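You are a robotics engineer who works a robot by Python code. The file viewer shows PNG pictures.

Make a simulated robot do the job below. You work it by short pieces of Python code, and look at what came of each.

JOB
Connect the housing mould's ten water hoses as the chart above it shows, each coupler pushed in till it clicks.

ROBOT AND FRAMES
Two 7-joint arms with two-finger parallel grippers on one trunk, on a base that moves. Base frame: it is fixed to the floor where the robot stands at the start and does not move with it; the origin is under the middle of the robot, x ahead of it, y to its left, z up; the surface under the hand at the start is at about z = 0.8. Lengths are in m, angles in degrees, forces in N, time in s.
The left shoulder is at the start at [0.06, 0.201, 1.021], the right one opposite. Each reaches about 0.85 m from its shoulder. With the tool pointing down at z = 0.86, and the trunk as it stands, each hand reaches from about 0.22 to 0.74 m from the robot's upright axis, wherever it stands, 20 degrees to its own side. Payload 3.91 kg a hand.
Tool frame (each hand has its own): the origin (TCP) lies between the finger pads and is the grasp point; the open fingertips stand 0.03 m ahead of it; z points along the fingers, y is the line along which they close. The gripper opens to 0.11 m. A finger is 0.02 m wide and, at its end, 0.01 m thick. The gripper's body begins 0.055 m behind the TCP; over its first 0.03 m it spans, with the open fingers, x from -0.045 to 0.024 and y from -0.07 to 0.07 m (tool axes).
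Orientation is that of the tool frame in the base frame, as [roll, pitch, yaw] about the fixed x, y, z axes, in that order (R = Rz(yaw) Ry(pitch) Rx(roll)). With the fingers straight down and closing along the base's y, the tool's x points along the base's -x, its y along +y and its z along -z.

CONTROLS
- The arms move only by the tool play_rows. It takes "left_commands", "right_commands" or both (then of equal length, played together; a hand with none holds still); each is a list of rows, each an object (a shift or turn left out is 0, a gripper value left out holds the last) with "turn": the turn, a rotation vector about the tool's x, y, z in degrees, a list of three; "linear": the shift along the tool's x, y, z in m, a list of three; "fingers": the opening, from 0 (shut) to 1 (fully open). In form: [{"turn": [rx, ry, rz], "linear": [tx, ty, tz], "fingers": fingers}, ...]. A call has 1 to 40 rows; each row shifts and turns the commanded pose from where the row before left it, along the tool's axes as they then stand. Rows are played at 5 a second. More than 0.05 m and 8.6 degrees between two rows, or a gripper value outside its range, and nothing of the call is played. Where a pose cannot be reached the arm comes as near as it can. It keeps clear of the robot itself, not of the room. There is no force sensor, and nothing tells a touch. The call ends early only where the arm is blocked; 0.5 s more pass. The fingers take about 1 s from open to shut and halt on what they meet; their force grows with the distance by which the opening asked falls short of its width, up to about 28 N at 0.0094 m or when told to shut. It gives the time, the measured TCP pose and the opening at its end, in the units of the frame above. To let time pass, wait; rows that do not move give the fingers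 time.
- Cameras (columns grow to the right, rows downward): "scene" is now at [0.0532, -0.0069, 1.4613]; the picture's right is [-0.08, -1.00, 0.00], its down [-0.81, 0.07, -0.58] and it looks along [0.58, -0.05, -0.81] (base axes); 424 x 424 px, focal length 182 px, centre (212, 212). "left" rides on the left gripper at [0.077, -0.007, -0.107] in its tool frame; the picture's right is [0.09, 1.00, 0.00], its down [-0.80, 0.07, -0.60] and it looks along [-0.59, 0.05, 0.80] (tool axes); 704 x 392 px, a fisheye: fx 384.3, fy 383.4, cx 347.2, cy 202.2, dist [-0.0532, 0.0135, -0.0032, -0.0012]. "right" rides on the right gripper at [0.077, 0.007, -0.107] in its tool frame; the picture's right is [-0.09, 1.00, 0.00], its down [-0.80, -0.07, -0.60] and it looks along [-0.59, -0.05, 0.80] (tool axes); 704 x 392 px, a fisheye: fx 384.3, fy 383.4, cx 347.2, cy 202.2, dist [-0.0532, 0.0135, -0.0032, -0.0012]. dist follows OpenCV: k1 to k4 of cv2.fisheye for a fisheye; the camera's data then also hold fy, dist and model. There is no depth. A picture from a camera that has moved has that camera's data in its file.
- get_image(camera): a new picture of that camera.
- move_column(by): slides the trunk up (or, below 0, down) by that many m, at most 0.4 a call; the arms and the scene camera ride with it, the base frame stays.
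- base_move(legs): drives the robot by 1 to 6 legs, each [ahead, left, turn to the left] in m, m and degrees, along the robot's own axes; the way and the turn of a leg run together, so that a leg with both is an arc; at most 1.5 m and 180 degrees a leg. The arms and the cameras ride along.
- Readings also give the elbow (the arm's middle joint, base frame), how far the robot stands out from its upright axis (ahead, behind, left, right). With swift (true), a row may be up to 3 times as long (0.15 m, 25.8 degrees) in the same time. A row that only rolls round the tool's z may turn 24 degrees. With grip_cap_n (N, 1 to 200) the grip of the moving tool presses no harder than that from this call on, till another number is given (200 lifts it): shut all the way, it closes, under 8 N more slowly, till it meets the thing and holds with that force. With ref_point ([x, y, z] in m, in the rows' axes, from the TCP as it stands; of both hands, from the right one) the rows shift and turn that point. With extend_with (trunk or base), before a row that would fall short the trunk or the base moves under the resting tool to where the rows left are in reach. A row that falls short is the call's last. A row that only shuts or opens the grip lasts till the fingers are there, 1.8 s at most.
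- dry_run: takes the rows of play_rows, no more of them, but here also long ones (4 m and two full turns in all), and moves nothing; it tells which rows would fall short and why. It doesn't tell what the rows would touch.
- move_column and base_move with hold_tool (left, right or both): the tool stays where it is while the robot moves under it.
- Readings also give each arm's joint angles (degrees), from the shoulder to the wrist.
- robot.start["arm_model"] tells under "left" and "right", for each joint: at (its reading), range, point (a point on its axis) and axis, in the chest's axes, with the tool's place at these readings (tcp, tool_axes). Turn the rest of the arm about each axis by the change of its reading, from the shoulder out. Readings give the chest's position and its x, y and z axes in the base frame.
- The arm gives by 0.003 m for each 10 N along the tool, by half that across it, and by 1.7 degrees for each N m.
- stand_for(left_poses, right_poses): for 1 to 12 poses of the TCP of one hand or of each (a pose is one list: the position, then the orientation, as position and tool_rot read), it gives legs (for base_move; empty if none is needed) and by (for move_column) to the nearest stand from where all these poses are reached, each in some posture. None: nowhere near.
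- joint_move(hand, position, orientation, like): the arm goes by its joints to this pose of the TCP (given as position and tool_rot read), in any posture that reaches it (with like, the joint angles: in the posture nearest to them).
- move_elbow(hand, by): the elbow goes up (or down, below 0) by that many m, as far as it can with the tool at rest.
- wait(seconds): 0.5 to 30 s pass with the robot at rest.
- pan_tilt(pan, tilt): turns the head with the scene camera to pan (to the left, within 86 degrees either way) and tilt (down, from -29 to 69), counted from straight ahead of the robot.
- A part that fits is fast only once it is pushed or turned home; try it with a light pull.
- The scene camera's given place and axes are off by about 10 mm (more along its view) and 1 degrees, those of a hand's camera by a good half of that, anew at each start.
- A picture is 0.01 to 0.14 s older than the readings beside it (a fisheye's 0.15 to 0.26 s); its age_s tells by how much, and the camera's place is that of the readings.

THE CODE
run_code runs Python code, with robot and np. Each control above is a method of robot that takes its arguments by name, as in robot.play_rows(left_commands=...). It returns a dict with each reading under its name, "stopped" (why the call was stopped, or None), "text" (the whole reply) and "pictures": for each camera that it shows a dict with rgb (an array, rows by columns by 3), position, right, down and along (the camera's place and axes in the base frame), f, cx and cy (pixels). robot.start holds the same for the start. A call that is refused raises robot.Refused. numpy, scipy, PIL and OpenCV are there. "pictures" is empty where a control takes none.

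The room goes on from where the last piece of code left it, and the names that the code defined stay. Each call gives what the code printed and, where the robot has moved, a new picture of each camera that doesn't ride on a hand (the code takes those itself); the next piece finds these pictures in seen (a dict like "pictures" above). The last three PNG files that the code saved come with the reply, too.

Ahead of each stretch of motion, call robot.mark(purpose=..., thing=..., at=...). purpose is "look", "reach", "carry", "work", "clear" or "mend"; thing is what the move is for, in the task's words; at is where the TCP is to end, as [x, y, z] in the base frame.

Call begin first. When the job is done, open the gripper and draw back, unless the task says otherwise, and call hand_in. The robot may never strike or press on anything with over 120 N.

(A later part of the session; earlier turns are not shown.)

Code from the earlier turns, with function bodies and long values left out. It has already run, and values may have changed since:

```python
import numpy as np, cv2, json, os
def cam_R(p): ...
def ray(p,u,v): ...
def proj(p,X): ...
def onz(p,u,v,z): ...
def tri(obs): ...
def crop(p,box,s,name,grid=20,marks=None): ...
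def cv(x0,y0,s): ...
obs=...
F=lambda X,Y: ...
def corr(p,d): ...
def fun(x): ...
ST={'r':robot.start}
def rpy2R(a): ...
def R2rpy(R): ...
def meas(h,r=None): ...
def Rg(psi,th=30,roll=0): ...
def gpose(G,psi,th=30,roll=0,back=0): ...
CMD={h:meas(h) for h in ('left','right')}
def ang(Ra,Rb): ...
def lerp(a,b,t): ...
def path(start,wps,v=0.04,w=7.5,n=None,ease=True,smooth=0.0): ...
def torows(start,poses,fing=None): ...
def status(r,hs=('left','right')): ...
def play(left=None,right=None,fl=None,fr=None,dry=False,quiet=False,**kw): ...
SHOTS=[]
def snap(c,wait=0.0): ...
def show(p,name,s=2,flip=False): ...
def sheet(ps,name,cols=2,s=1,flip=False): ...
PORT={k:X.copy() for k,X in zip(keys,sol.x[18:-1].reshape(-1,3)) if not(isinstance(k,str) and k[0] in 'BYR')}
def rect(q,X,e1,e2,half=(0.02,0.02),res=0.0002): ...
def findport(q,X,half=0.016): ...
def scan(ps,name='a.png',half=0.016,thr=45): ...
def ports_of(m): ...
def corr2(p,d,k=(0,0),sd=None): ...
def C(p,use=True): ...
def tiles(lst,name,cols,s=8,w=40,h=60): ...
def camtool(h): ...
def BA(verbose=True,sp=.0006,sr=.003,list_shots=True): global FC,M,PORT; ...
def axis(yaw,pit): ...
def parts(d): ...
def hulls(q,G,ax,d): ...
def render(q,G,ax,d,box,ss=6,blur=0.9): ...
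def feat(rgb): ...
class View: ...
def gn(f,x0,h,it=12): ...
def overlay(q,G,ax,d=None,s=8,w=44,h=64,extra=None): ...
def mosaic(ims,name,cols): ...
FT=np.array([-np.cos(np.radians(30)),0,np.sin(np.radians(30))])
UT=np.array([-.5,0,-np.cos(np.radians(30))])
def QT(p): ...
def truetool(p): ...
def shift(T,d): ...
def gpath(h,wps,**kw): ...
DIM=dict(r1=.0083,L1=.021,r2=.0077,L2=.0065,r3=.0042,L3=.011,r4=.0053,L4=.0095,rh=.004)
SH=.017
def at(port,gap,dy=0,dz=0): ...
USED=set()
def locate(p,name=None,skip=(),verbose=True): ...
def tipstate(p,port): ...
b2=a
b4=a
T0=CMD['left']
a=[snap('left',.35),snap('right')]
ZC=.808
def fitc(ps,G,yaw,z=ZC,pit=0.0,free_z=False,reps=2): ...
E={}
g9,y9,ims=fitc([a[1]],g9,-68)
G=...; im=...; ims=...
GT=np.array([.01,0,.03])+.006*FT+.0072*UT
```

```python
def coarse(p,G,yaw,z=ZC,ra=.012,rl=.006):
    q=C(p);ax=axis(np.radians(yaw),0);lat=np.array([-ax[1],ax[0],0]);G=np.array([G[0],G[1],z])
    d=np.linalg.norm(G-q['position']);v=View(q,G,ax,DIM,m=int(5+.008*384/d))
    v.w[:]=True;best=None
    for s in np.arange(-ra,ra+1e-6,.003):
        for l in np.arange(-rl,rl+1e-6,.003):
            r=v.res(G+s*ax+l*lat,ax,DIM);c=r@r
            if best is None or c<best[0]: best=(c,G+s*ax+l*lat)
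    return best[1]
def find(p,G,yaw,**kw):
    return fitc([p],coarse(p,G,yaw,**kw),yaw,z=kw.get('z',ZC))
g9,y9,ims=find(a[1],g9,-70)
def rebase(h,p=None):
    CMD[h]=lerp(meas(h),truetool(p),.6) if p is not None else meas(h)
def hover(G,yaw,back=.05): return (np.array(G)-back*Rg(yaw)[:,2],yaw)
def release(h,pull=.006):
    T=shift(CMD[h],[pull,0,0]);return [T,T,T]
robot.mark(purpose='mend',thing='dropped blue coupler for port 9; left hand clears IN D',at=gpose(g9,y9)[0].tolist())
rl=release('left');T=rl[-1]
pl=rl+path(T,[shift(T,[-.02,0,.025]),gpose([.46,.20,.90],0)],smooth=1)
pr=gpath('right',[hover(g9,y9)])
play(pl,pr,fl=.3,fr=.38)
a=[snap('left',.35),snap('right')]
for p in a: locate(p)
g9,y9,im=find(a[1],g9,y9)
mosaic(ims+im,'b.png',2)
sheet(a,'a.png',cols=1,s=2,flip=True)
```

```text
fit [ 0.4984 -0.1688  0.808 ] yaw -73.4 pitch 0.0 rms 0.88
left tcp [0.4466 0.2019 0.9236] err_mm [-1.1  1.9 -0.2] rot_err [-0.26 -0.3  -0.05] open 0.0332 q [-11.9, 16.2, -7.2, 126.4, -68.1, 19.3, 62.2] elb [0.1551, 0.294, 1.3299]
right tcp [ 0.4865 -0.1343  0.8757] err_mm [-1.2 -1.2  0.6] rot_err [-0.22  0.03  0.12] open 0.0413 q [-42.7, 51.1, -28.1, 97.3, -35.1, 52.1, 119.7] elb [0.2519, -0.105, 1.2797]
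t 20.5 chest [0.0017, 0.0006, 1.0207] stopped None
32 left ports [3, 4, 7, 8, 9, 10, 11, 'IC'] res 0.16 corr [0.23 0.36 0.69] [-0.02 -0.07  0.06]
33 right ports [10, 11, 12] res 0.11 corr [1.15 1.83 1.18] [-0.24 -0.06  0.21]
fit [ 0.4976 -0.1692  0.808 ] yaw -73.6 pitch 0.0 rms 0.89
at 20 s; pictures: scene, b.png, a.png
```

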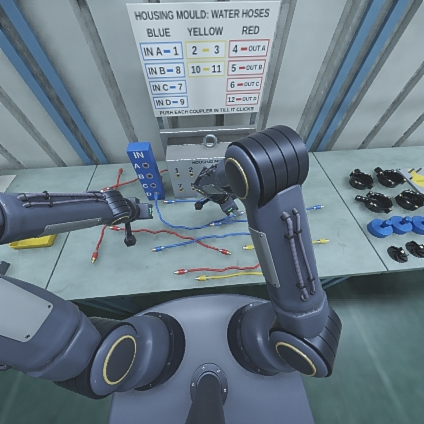

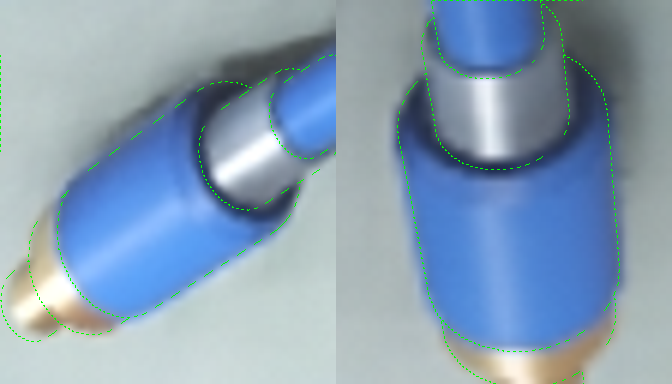

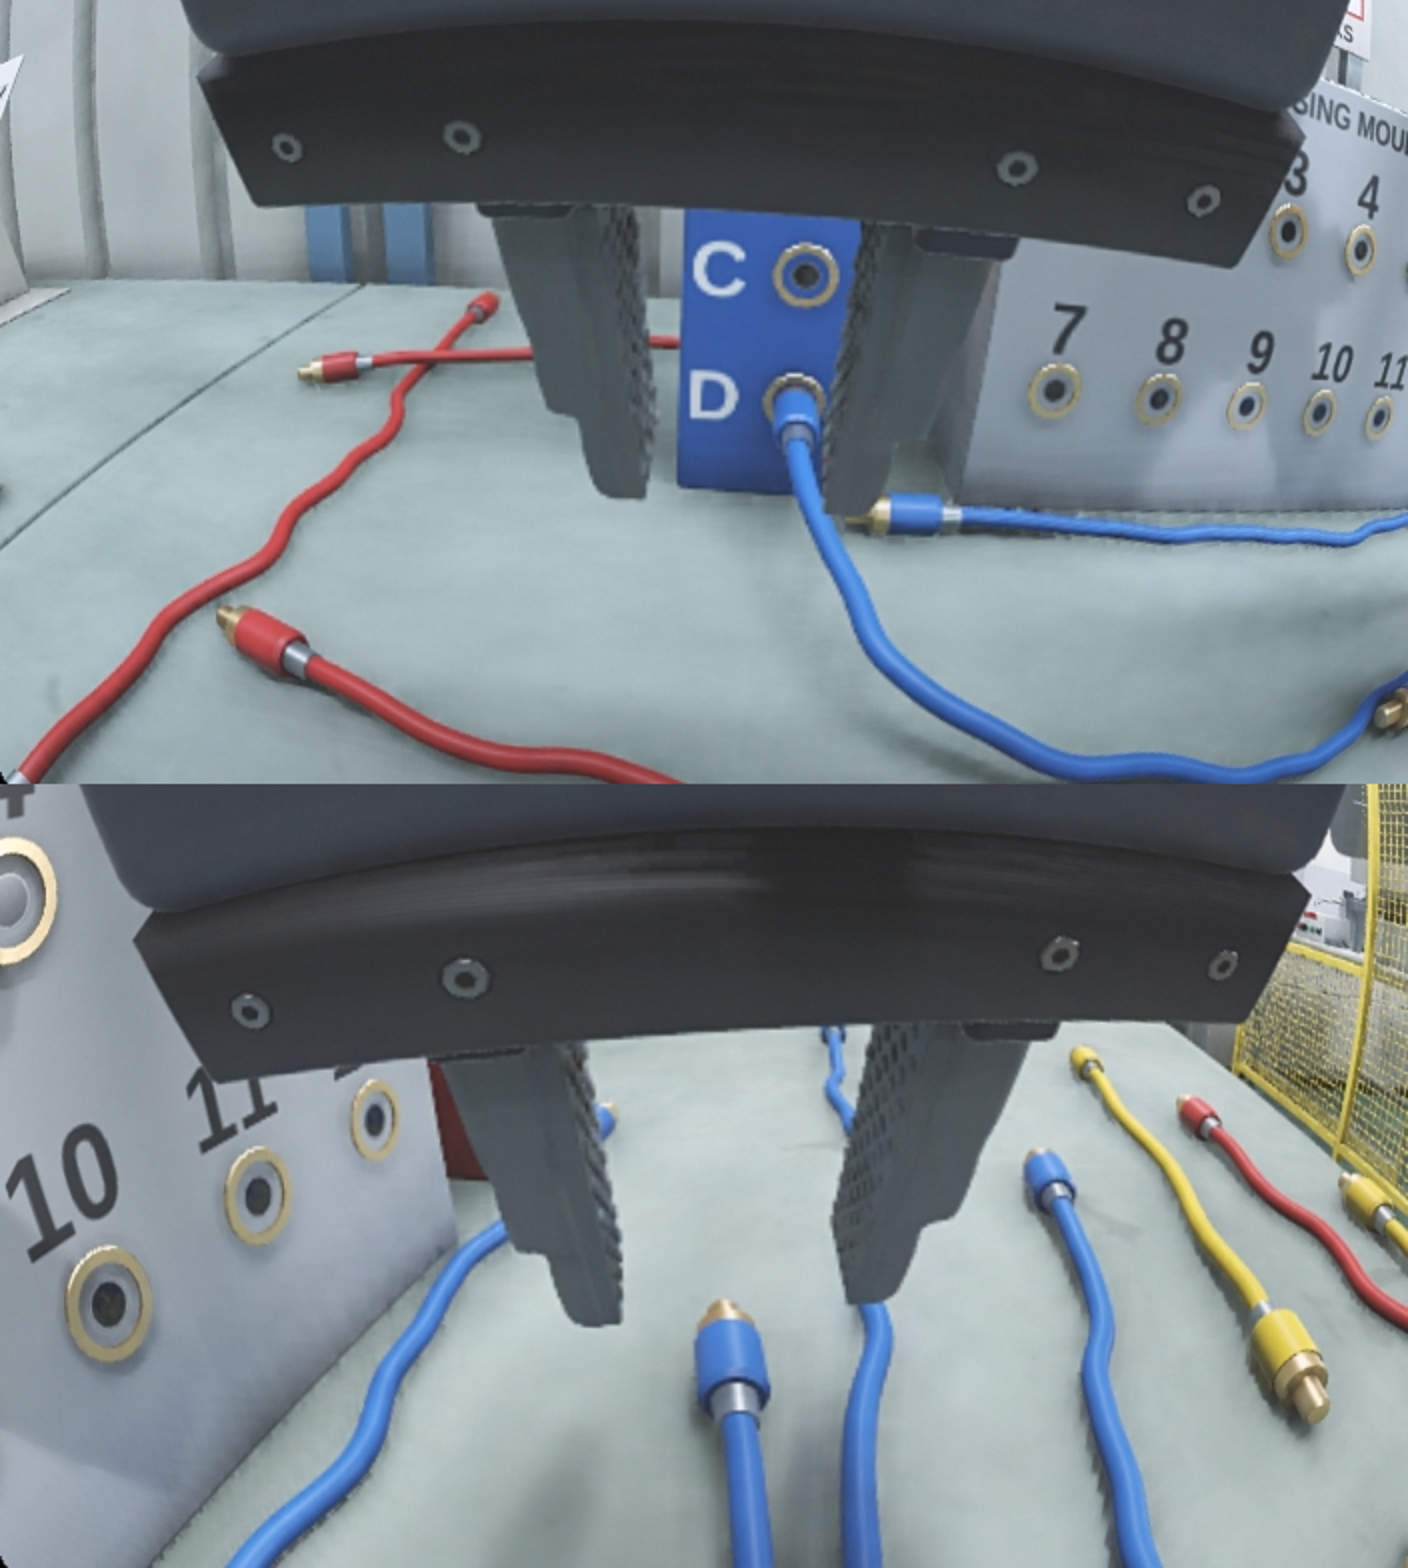

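```python
def rebase(h,p): CMD[h]=truetool(p)
def pre_close(p,G,yaw):
    """where the coupler lies against the planned grip, from the picture at the bottom"""
    h=p['cam'];T=truetool(p);Tm=meas(h)
    g,y,im=fitc([p],G,yaw)
    gz=np.mean([(T[0]+T[1]@GT)[2],(Tm[0]+Tm[1]@GT)[2]]);dz=gz-(T[0]+T[1]@GT)[2]
    # slide along the line of sight so that the hand's height is the mean of both readings
    d=g-C(p)['position'];g2=g+d*(-dz/d[2]);Gh=T[0]+T[1]@GT
    e=g2-Gh;ax=axis(np.radians(y),0)
    print(h,'coupler - grip: along %.1f across %.1f up %.1f mm, yaw off %.1f'%(e@ax*1e3,(ax[0]*e[1]-ax[1]*e[0])*1e3,e[2]*1e3,y-np.degrees(np.arctan2(*(T[1]@FT)[1::-1]))))
    return e,im
rebase('right',a[1])
play(right=gpath('right',[(g9,y9)],v=.02),fr=.28)
p=snap('right',.35);locate(p)
e,im=pre_close(p,g9,y9)
show(p,'a.png',flip=True)
mosaic(im+[overlay(QT(p),GT,FT,w=56,h=64,s=6)],'b.png',2)
```

```text
right tcp [ 0.4941 -0.1578  0.8316] err_mm [-0.  -0.4 -0.2] rot_err [ 0.26 -0.19 -0.21] open 0.0303 q [-38.9, 56.1, -29.5, 97.9, -36.3, 44.6, 121.3] elb [0.279, -0.1001, 1.2586]
t 21.6 chest [0.0017, 0.0007, 1.0207] stopped None
34 right ports [11] res 0.04 corr [1.39 1.58 4.18] [-0.   -0.06  0.05]
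fit [ 0.4978 -0.1708  0.808 ] yaw -73.2 pitch 0.0 rms 0.97
right coupler - grip: along 0.4 across -1.2 up -1.1 mm, yaw off 0.7
at 22 s; pictures: scene, a.png, b.png
```

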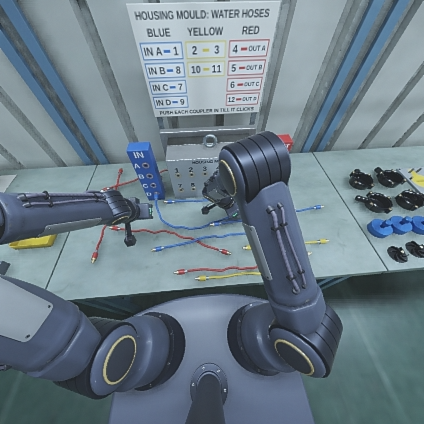

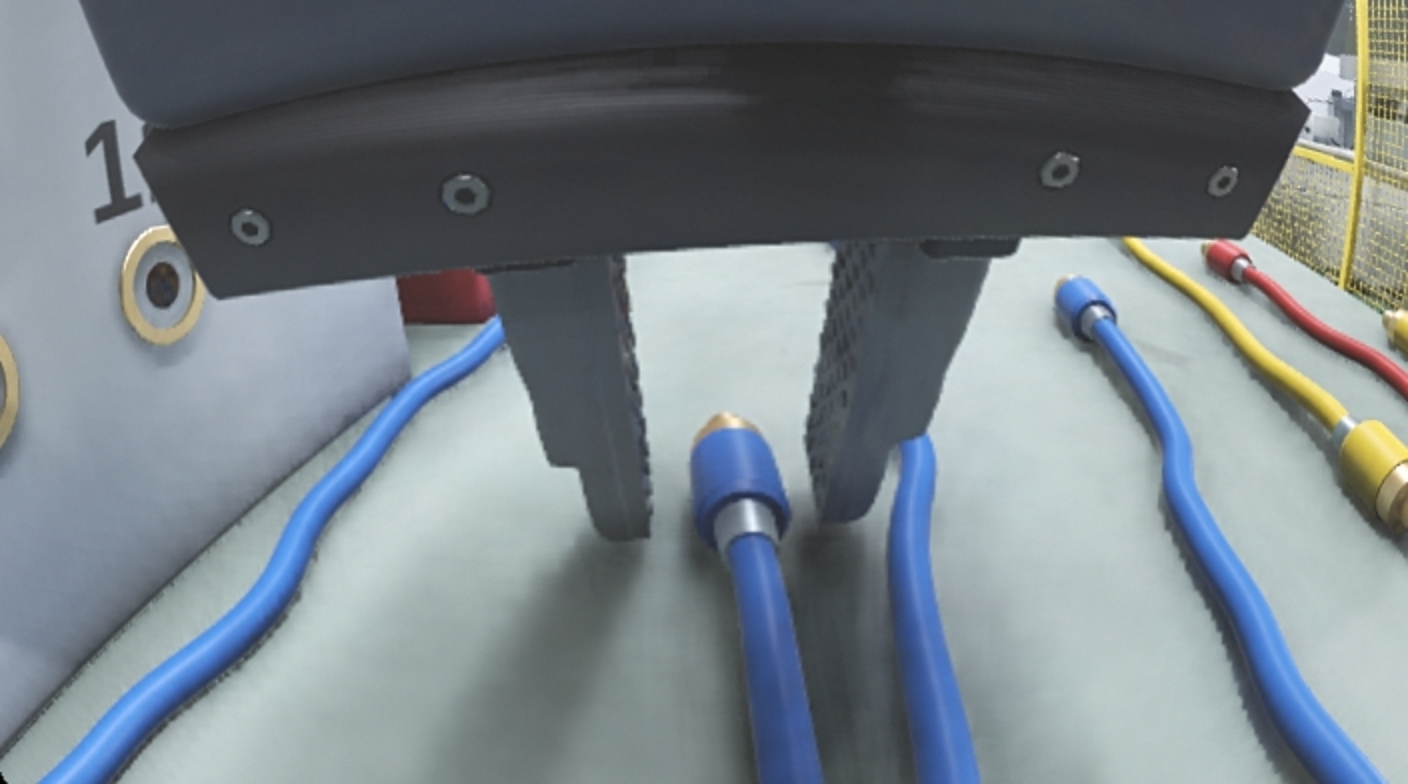

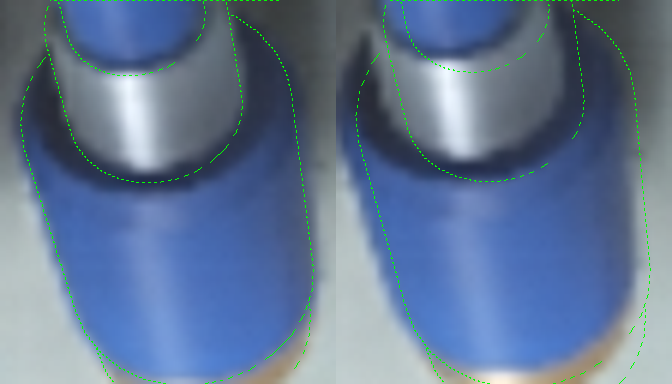

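```python
T=shift(CMD['right'],e)
play(right=[T]*5,fr=0)
p=snap('right',.3);ref=p
play(right=gpath('right',[(g9+[.002,.012,.03],-62)],v=.02))
p=snap('right',.35);locate(p)
mosaic([overlay(QT(x),GT,FT,w=64,h=96,s=8) for x in(ref,p)],'b.png',2)
show(p,'a.png',flip=True)
```

```text
right tcp [ 0.4937 -0.1583  0.8313] err_mm [ 0.6 -0.2  0.7] rot_err [ 0.02 -0.08 -0.41] open 0.0159 q [-38.8, 56.1, -29.5, 97.9, -36.2, 44.7, 121.1] elb [0.2798, -0.1023, 1.2573]
t 22.6 chest [0.0013, 0.0008, 1.0207] stopped None
right tcp [ 0.4931 -0.1461  0.8624] err_mm [-0.7  0.2  0.6] rot_err [-0.08  0.15  0.1 ] open 0.0159 q [-41.7, 50.4, -29.0, 101.8, -41.0, 42.8, 114.2] elb [0.2532, -0.1102, 1.2801]
t 23.7 chest [0.0018, 0.0006, 1.0206] stopped None
36 right ports [10, 11] res 0.09 corr [-0.62 -0.9  -0.34] [ 0.1   0.02 -0.07]
at 24 s; pictures: scene, b.png, a.png
```

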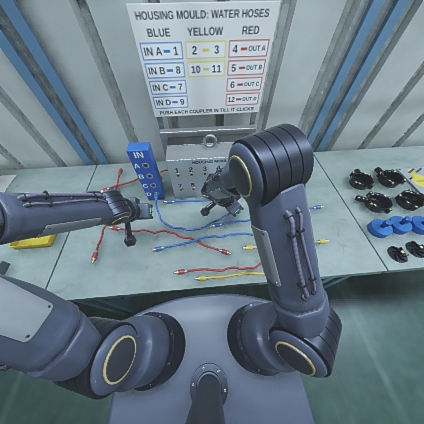

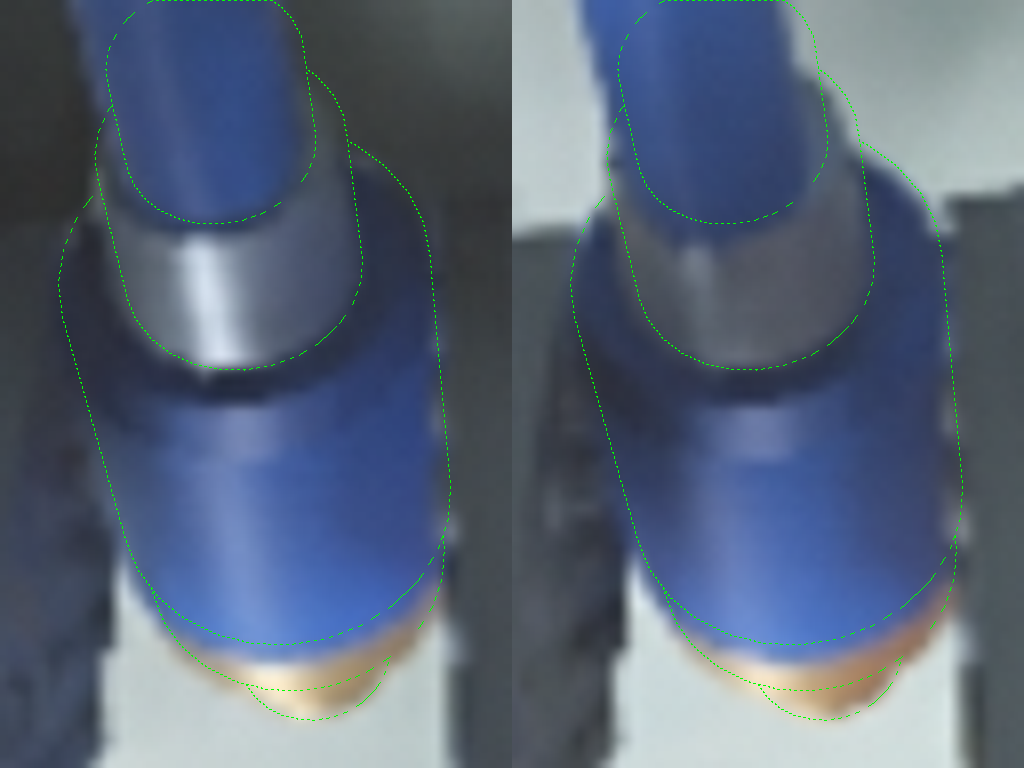

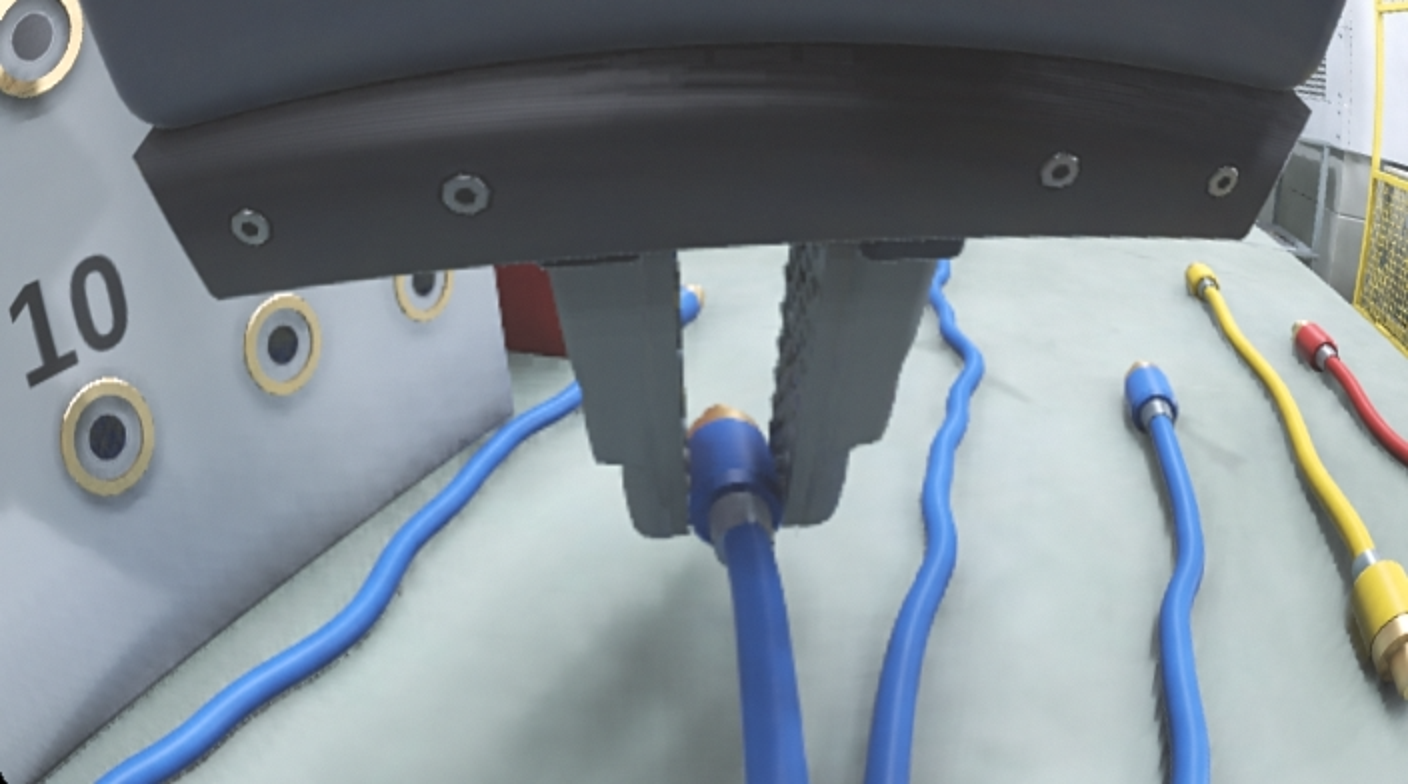

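```python
HAND={'left':(GT.copy(),FT.copy()),'right':(GT.copy(),FT.copy())}
robot.mark(purpose='carry',thing='blue coupler to port 9',at=gpose(at(9,.008),0)[0].tolist())
play(right=gpath('right',[(at(9,.045,-.015,.004),-8),(at(9,.008),0)],smooth=1))
p=snap('right',.35);o=snap('left');locate(p);locate(o)
e,G,A=tipstate(p,9)
def check(p,port,o=None,name='b.png'):
    e,G,A=tipstate(p,port)
    ims=[overlay(C(x),G,A,w=64,h=100,s=9,extra=[PORT[port]]) for x in([p]+([o] if o is not None else []))]
    if name: mosaic(ims,name,len(ims))
    return e,ims
e,_=check(p,9,o)
sheet([o,p],'a.png',cols=1,s=2,flip=True)
```

```text
right tcp [ 0.5605 -0.0345  0.8835] err_mm [-0.6 -0.3 -1. ] rot_err [ 0.35 -0.   -0.2 ] open 0.0159 q [-31.8, 47.0, -12.0, 97.1, -54.7, 24.9, 68.3] elb [0.2707, -0.1587, 1.2814]
t 26.1 chest [0.0018, 0.0006, 1.0207] stopped None
37 right ports [7, 8, 9, 10, 11, 12] res 1.25 corr [-1.86 -0.6  -0.33] [ 0.01  0.02 -0.17]
38 left ports [7, 8, 9, 11, 'IC'] res 0.1 corr [0.32 0.24 0.77] [-0.02 -0.06  0.1 ]
right tip - port 9 mm [-10.09  -2.3   -0.8 ] yaw -0.50 pitch 0.13
right tip - port 9 mm [-10.09  -2.3   -0.8 ] yaw -0.50 pitch 0.13
at 26 s; pictures: scene, b.png, a.png
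```

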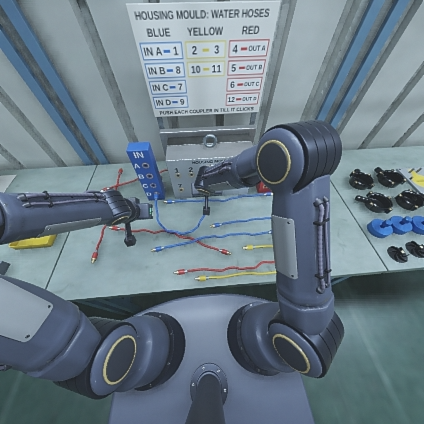

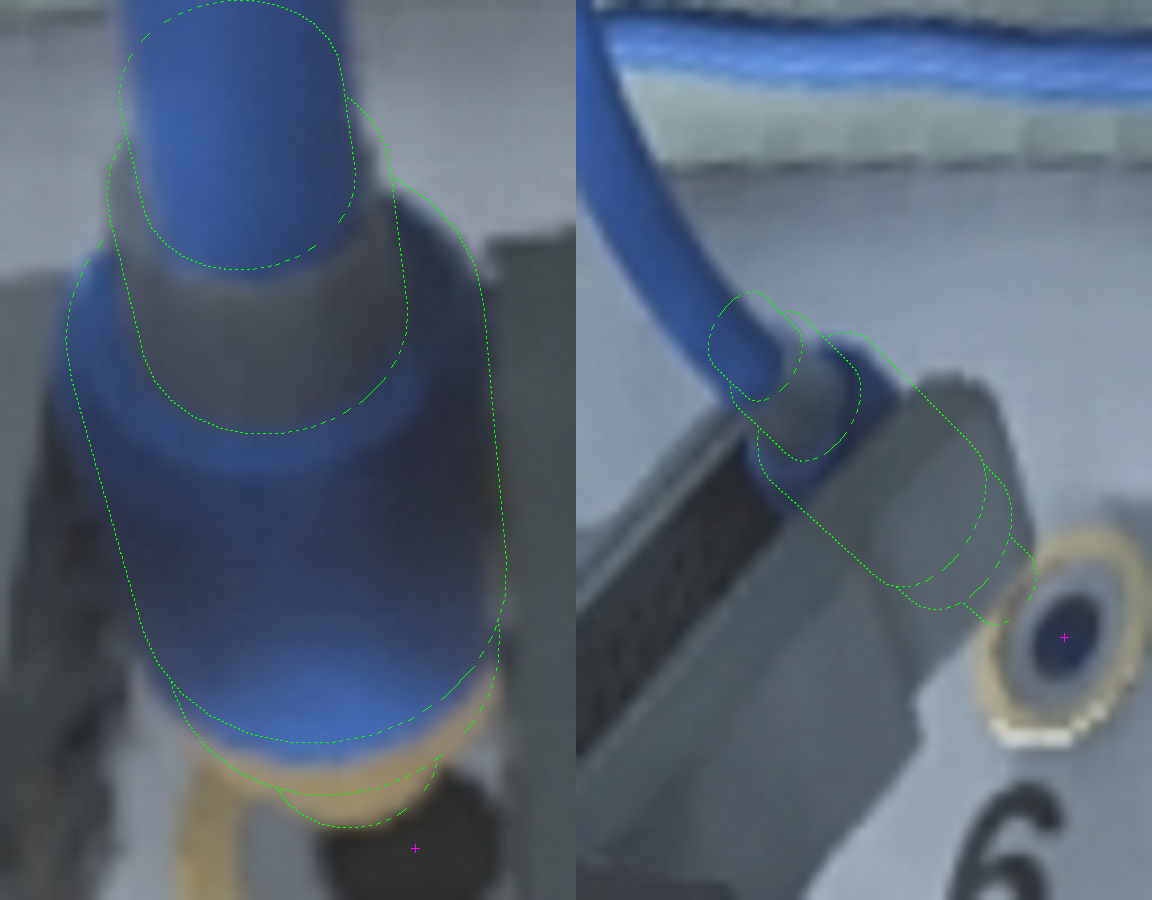

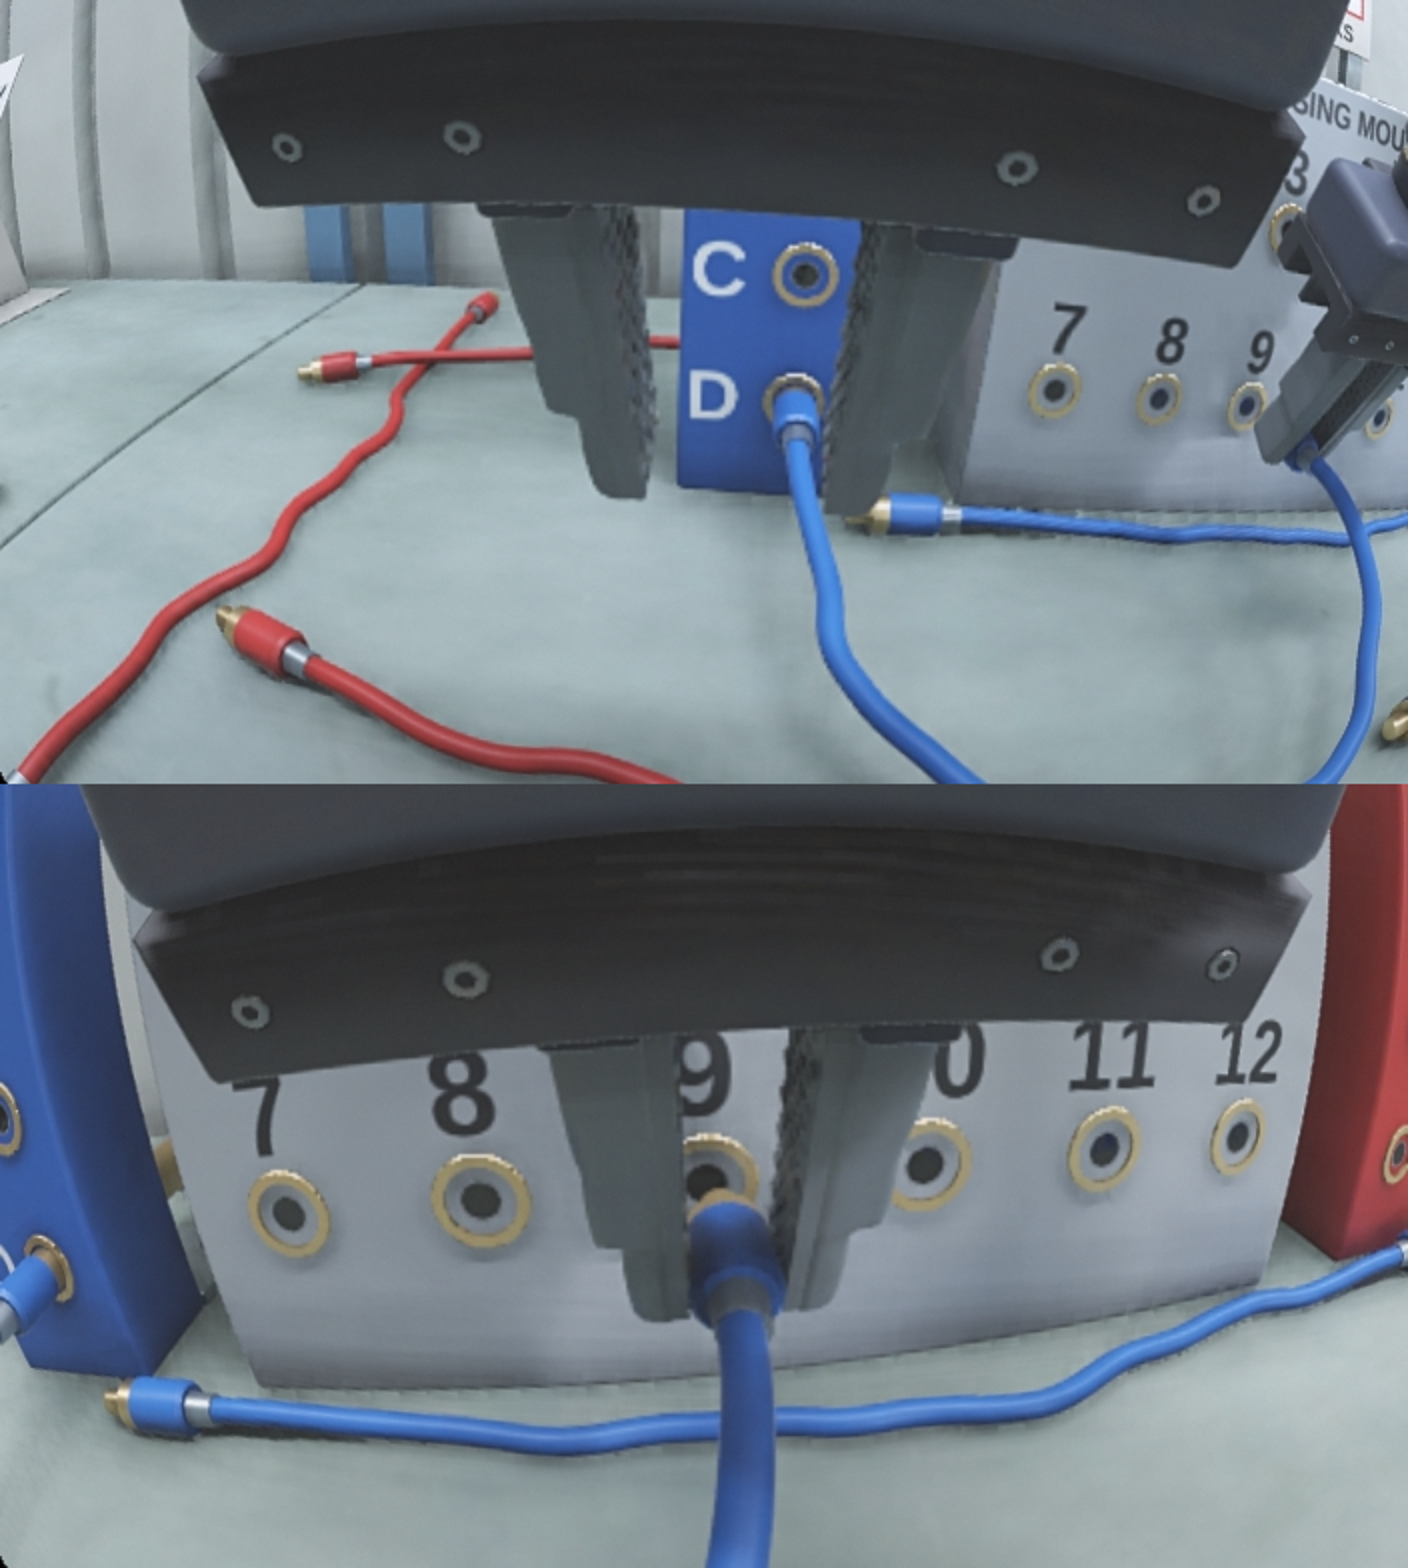

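```python
def look(h,port,wait=.35):
    p=snap(h,wait);locate(p,skip=[port]);e,ims=check(p,port,name=None);return p,e,ims[0]
def lineup(h,e,gap=.0025,dz=0):
    T=CMD[h];dx=-gap-e[0]
    if dx>.004: return [shift(T,[dx*.5,-e[1],-e[2]+dz]),shift(T,[dx,-e[1],-e[2]+dz])]
    return [shift(T,[dx,-e[1],-e[2]+dz])]
locate(p,skip=[9]);e,_=check(p,9,name=None)
robot.mark(purpose='work',thing='blue coupler into port 9',at=gpose(at(9,-.0113),0)[0].tolist())
play(right=lineup('right',e))
p,e,im=look('right',9)
mosaic([im],'b.png',1)
```

```text
37 right ports [7, 8, 10, 11, 12] res 0.08 corr [-1.79 -0.39 -0.32] [-0.02  0.02 -0.25]
right tip - port 9 mm [-10.03  -2.17  -0.78] yaw -0.58 pitch 0.13
right tcp [ 0.5678 -0.0346  0.886 ] err_mm [-0.9 -2.6  0.8] rot_err [ 0.17 -0.1   0.1 ] open 0.0159 q [-30.7, 47.5, -10.7, 95.3, -53.8, 26.0, 66.2] elb [0.2717, -0.1629, 1.2776]
t 26.9 chest [0.0019, 0.0005, 1.0207] stopped None
39 right ports [7, 8, 10, 11, 12] res 0.07 corr [-1.14  0.95  1.25] [ 0.05 -0.01 -0.11]
right tip - port 9 mm [-2.79  1.65  1.65] yaw -0.02 pitch 0.02
at 27 s; pictures: scene, b.png
```

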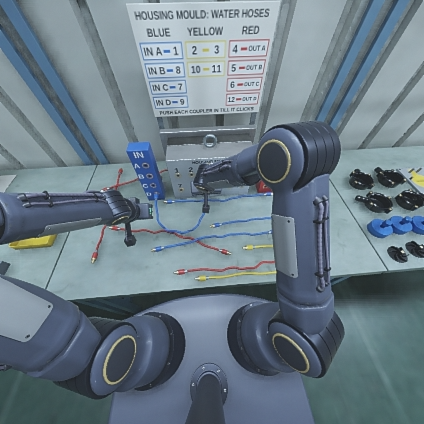

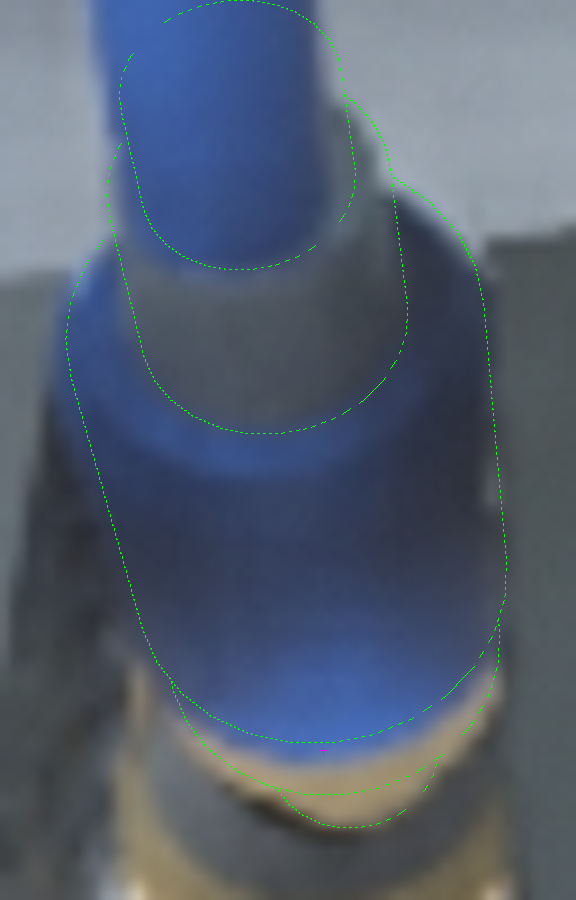

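```python
def rest(t=.5):
    r=robot.wait(seconds=t);ST['r']=r;return r
for i in range(2):
    status(rest(),['right'])
    p,e,im=look('right',9,0)
```

```text
right tcp [ 0.5679 -0.0341  0.8862] err_mm [-0.8 -2.1  1. ] rot_err [ 0.17 -0.1   0.1 ] open 0.0159 q [-30.8, 47.5, -10.7, 95.3, -53.8, 26.0, 66.3] elb [0.2717, -0.1629, 1.2776]
t 27.4 chest [0.0018, 0.0005, 1.0207] stopped None
40 right ports [7, 8, 10, 11, 12] res 0.07 corr [-0.41  0.57  1.32] [ 0.06 -0.01 -0.13]
right tip - port 9 mm [-1.93  1.78  1.87] yaw -0.04 pitch 0.05
right tcp [ 0.5679 -0.0341  0.8861] err_mm [-0.8 -2.1  0.9] rot_err [ 0.17 -0.1   0.1 ] open 0.0159 q [-30.8, 47.5, -10.7, 95.3, -53.8, 26.0, 66.3] elb [0.2717, -0.1629, 1.2776]
t 27.9 chest [0.0018, 0.0005, 1.0207] stopped None
41 right ports [7, 8, 10, 11, 12] res 0.1 corr [-0.32  0.76  1.36] [ 0.06 -0.02 -0.12]
right tip - port 9 mm [-1.95  1.88  1.81] yaw -0.04 pitch 0.05
at 28 s; pictures: scene
```

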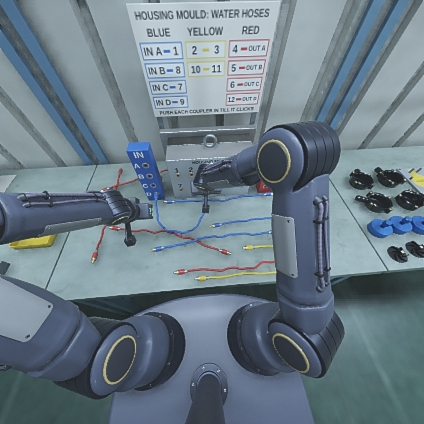

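```python
def look(h,port,wait=True):
    if wait: rest()
    p=snap(h);locate(p,skip=[port]);e,ims=check(p,port,name=None);return p,e,ims[0]
play(right=lineup('right',e,gap=.0015),quiet=True)
p,e,im=look('right',9)
mosaic([im],'b.png',1)
```

```text
42 right ports [7, 8, 10, 11, 12] res 0.12 corr [-1.12  0.33  0.75] [-0.03 -0.   -0.11]
right tip - port 9 mm [-0.77  0.16 -0.95] yaw -0.06 pitch 0.10
at 29 s; pictures: scene, b.png
```

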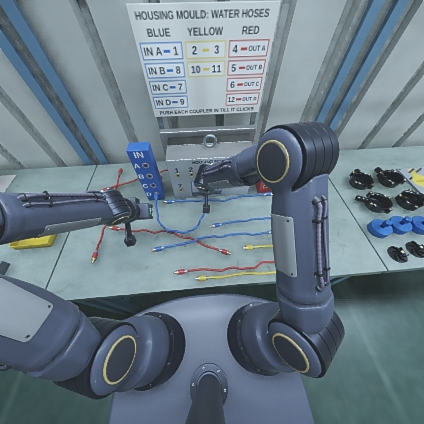

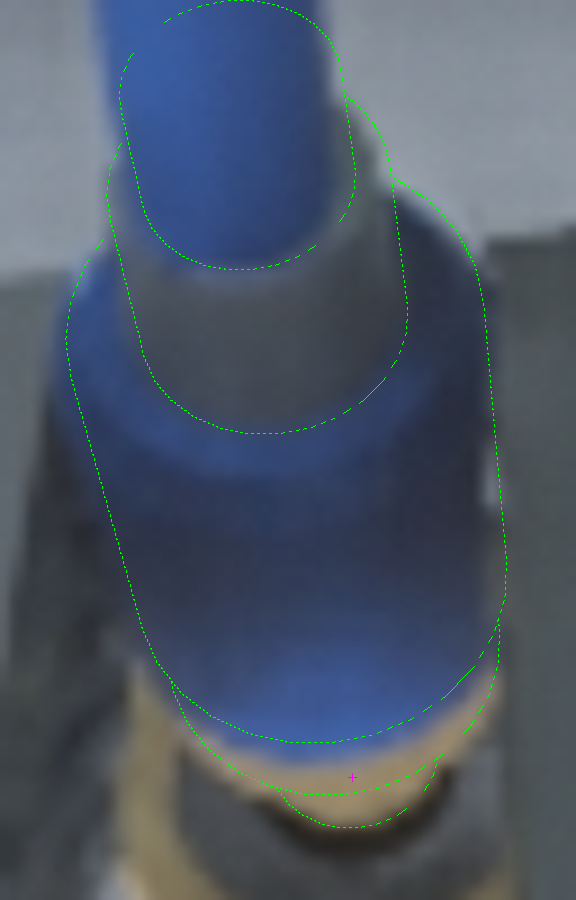

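```python
SEAT={}
def pushrows(h,e,depth=.0235,dz=0):
    T=CMD[h];D=depth-e[0];c=np.array([0,-e[1],-e[2]+dz])
    ds=[.003,.007,.012,.017,(.017+D)/2,D]
    return [shift(T,c+[d,0,0]) for d in ds]
def seatview(p,port):
    q=C(p);e,G,A=tipstate(p,port)
    return e,overlay(q,PORT[port]-[SH,0,0],np.array([1.,0,0]),w=64,h=100,s=7)
play(right=pushrows('right',e,dz=-.0005))
rest();p=snap('right');locate(p,skip=[9]);e1,i1=seatview(p,9)
mosaic([i1],'b.png',1)
```

```text
right tcp [ 0.5828 -0.034   0.8832] err_mm [-10.6   0.   -0.7] rot_err [ 0.17  1.   -0.  ] open 0.016 q [-27.1, 49.5, -7.6, 90.4, -50.9, 28.8, 61.0] elb [0.2867, -0.1686, 1.2662]
t 30.4 chest [-0.0012, 0.0013, 1.0185] stopped None
43 right ports [7, 8, 10, 11, 12] res 0.13 corr [-1.12  0.61  1.4 ] [ 0.03 -0.   -0.16]
right tip - port 9 mm [13.9   0.07 -1.26] yaw -0.11 pitch -1.07
at 31 s; pictures: scene, b.png
```

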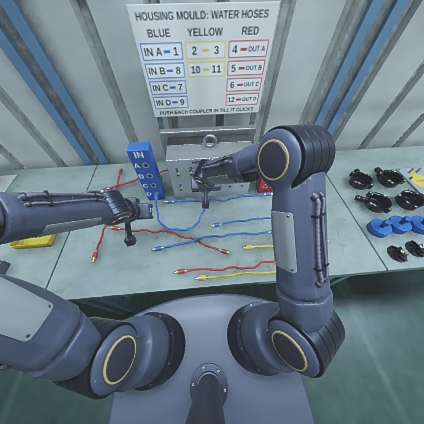

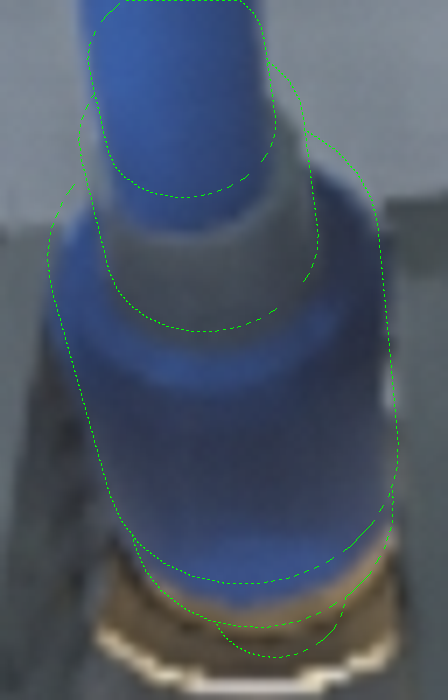

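```python
def pullrows(h,back=.0175):
    T=CMD[h];return [shift(T,[-back*f,0,0]) for f in(.45,.8,1)]
play(right=pullrows('right'))
rest();p=snap('right');locate(p,skip=[9]);e2,i2=seatview(p,9)
o=snap('left');locate(o)
mosaic([i1,i2],'b.png',2)
show(p,'a.png',flip=True)
```

```text
right tcp [ 0.58   -0.0336  0.8827] err_mm [ 4.1  0.4 -1.2] rot_err [ 0.09 -0.5  -0.05] open 0.0159 q [-29.2, 48.8, -9.7, 93.1, -54.6, 26.4, 66.0] elb [0.2825, -0.1577, 1.2742]
t 31.9 chest [0.0028, 0.0001, 1.0203] stopped None
44 right ports [7, 8, 10, 11, 12] res 0.06 corr [-1.2  -0.84  0.73] [ 0.1   0.   -0.15]
right tip - port 9 mm [11.34  0.04 -0.97] yaw -0.25 pitch 0.47
45 left ports [7, 8, 11, 'IC'] res 0.06 corr [0.17 0.42 0.86] [-0.02 -0.05  0.07]
at 32 s; pictures: scene, b.png, a.png
```

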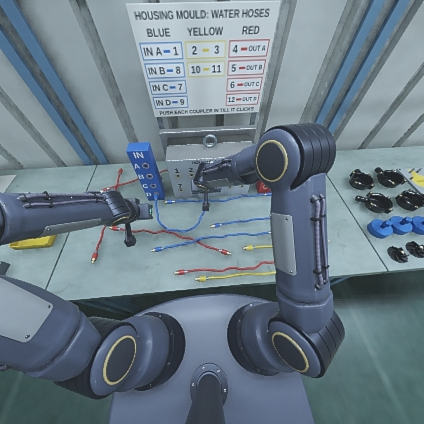

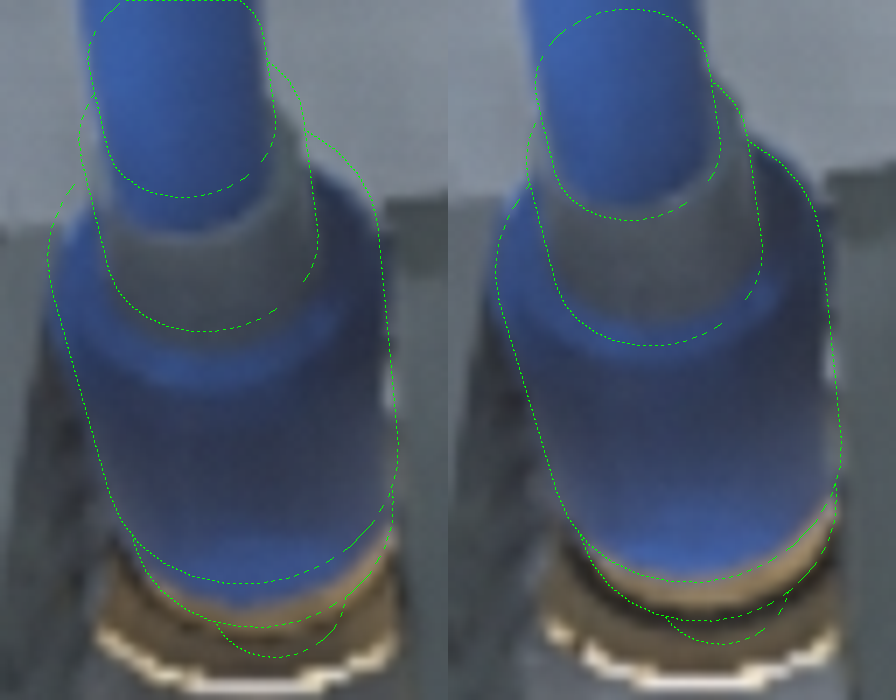

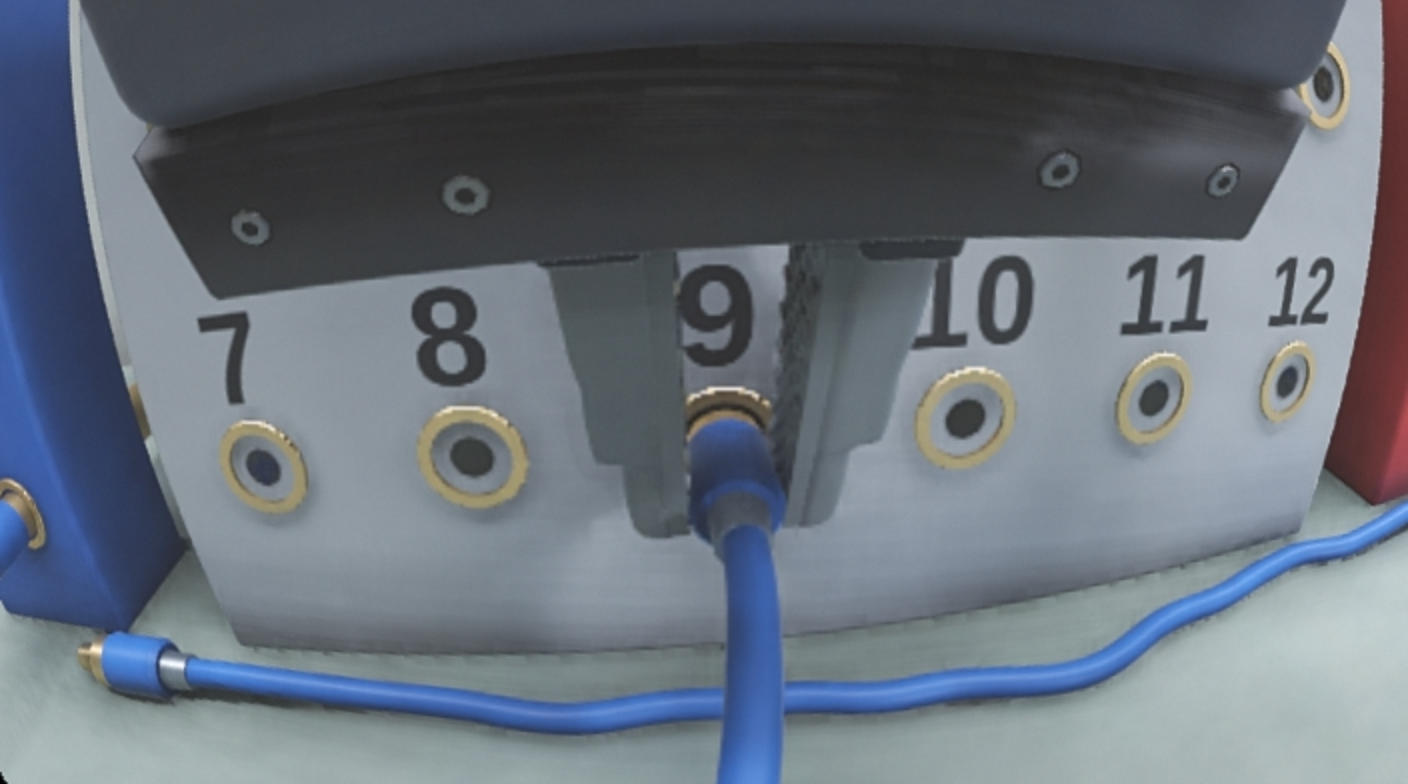

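```python
play(right=[shift(CMD['right'],[-.003,0,0])])
rest();p=snap('right');locate(p,skip=[9]);e3,i3=seatview(p,9)
mosaic([i1,i2,i3],'b.png',3)
```

```text
right tcp [ 0.5732 -0.0336  0.8832] err_mm [ 0.3  0.4 -0.7] rot_err [ 0.09 -0.1   0.15] open 0.0159 q [-29.5, 48.1, -9.7, 94.2, -54.4, 26.5, 66.2] elb [0.2801, -0.1636, 1.2757]
t 33.2 chest [0.0012, 0.0006, 1.0205] stopped None
46 right ports [7, 8, 10, 11, 12] res 0.04 corr [-0.36  0.7   1.04] [ 0.07 -0.01 -0.04]
right tip - port 9 mm [3.16 0.38 0.05] yaw -0.18 pitch 0.02
at 34 s; pictures: scene, b.png
```

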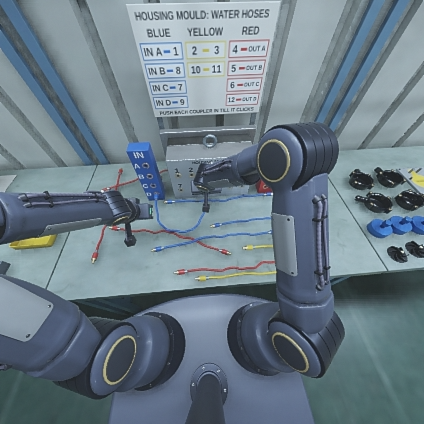

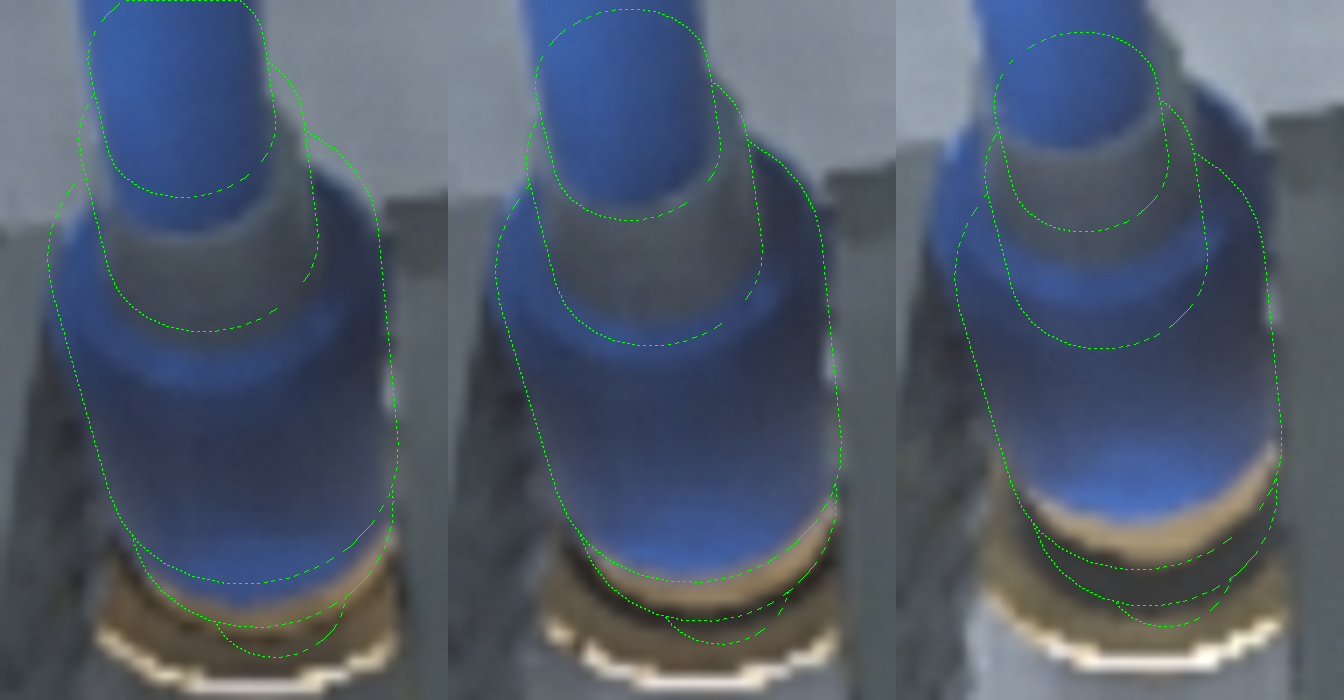

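```python
robot.mark(purpose='mend',thing='blue coupler into port 9 again, harder',at=gpose(at(9,-.014),0)[0].tolist())
T=CMD['right']
play(right=[shift(T,[d,0,0]) for d in(.006,.012,.017,.021,.0245)])
rest();p=snap('right');locate(p,skip=[9]);e4,i4=seatview(p,9)
mosaic([i1,i4],'b.png',2)
```

```text
right tcp [ 0.5851 -0.0346  0.8826] err_mm [-12.3  -0.6  -1.3] rot_err [-0.09  1.7   0.05] open 0.0156 q [-26.0, 49.9, -6.2, 89.6, -51.2, 29.9, 60.5] elb [0.2903, -0.1717, 1.264]
t 35.1 chest [-0.0012, 0.0008, 1.0202] stopped None
47 right ports [7, 8, 10, 11, 12] res 0.07 corr [-0.92 -0.56  0.69] [-0.07  0.   -0.08]
right tip - port 9 mm [15.3  -0.09 -2.3 ] yaw -0.19 pitch -1.63
at 36 s; pictures: scene, b.png
```

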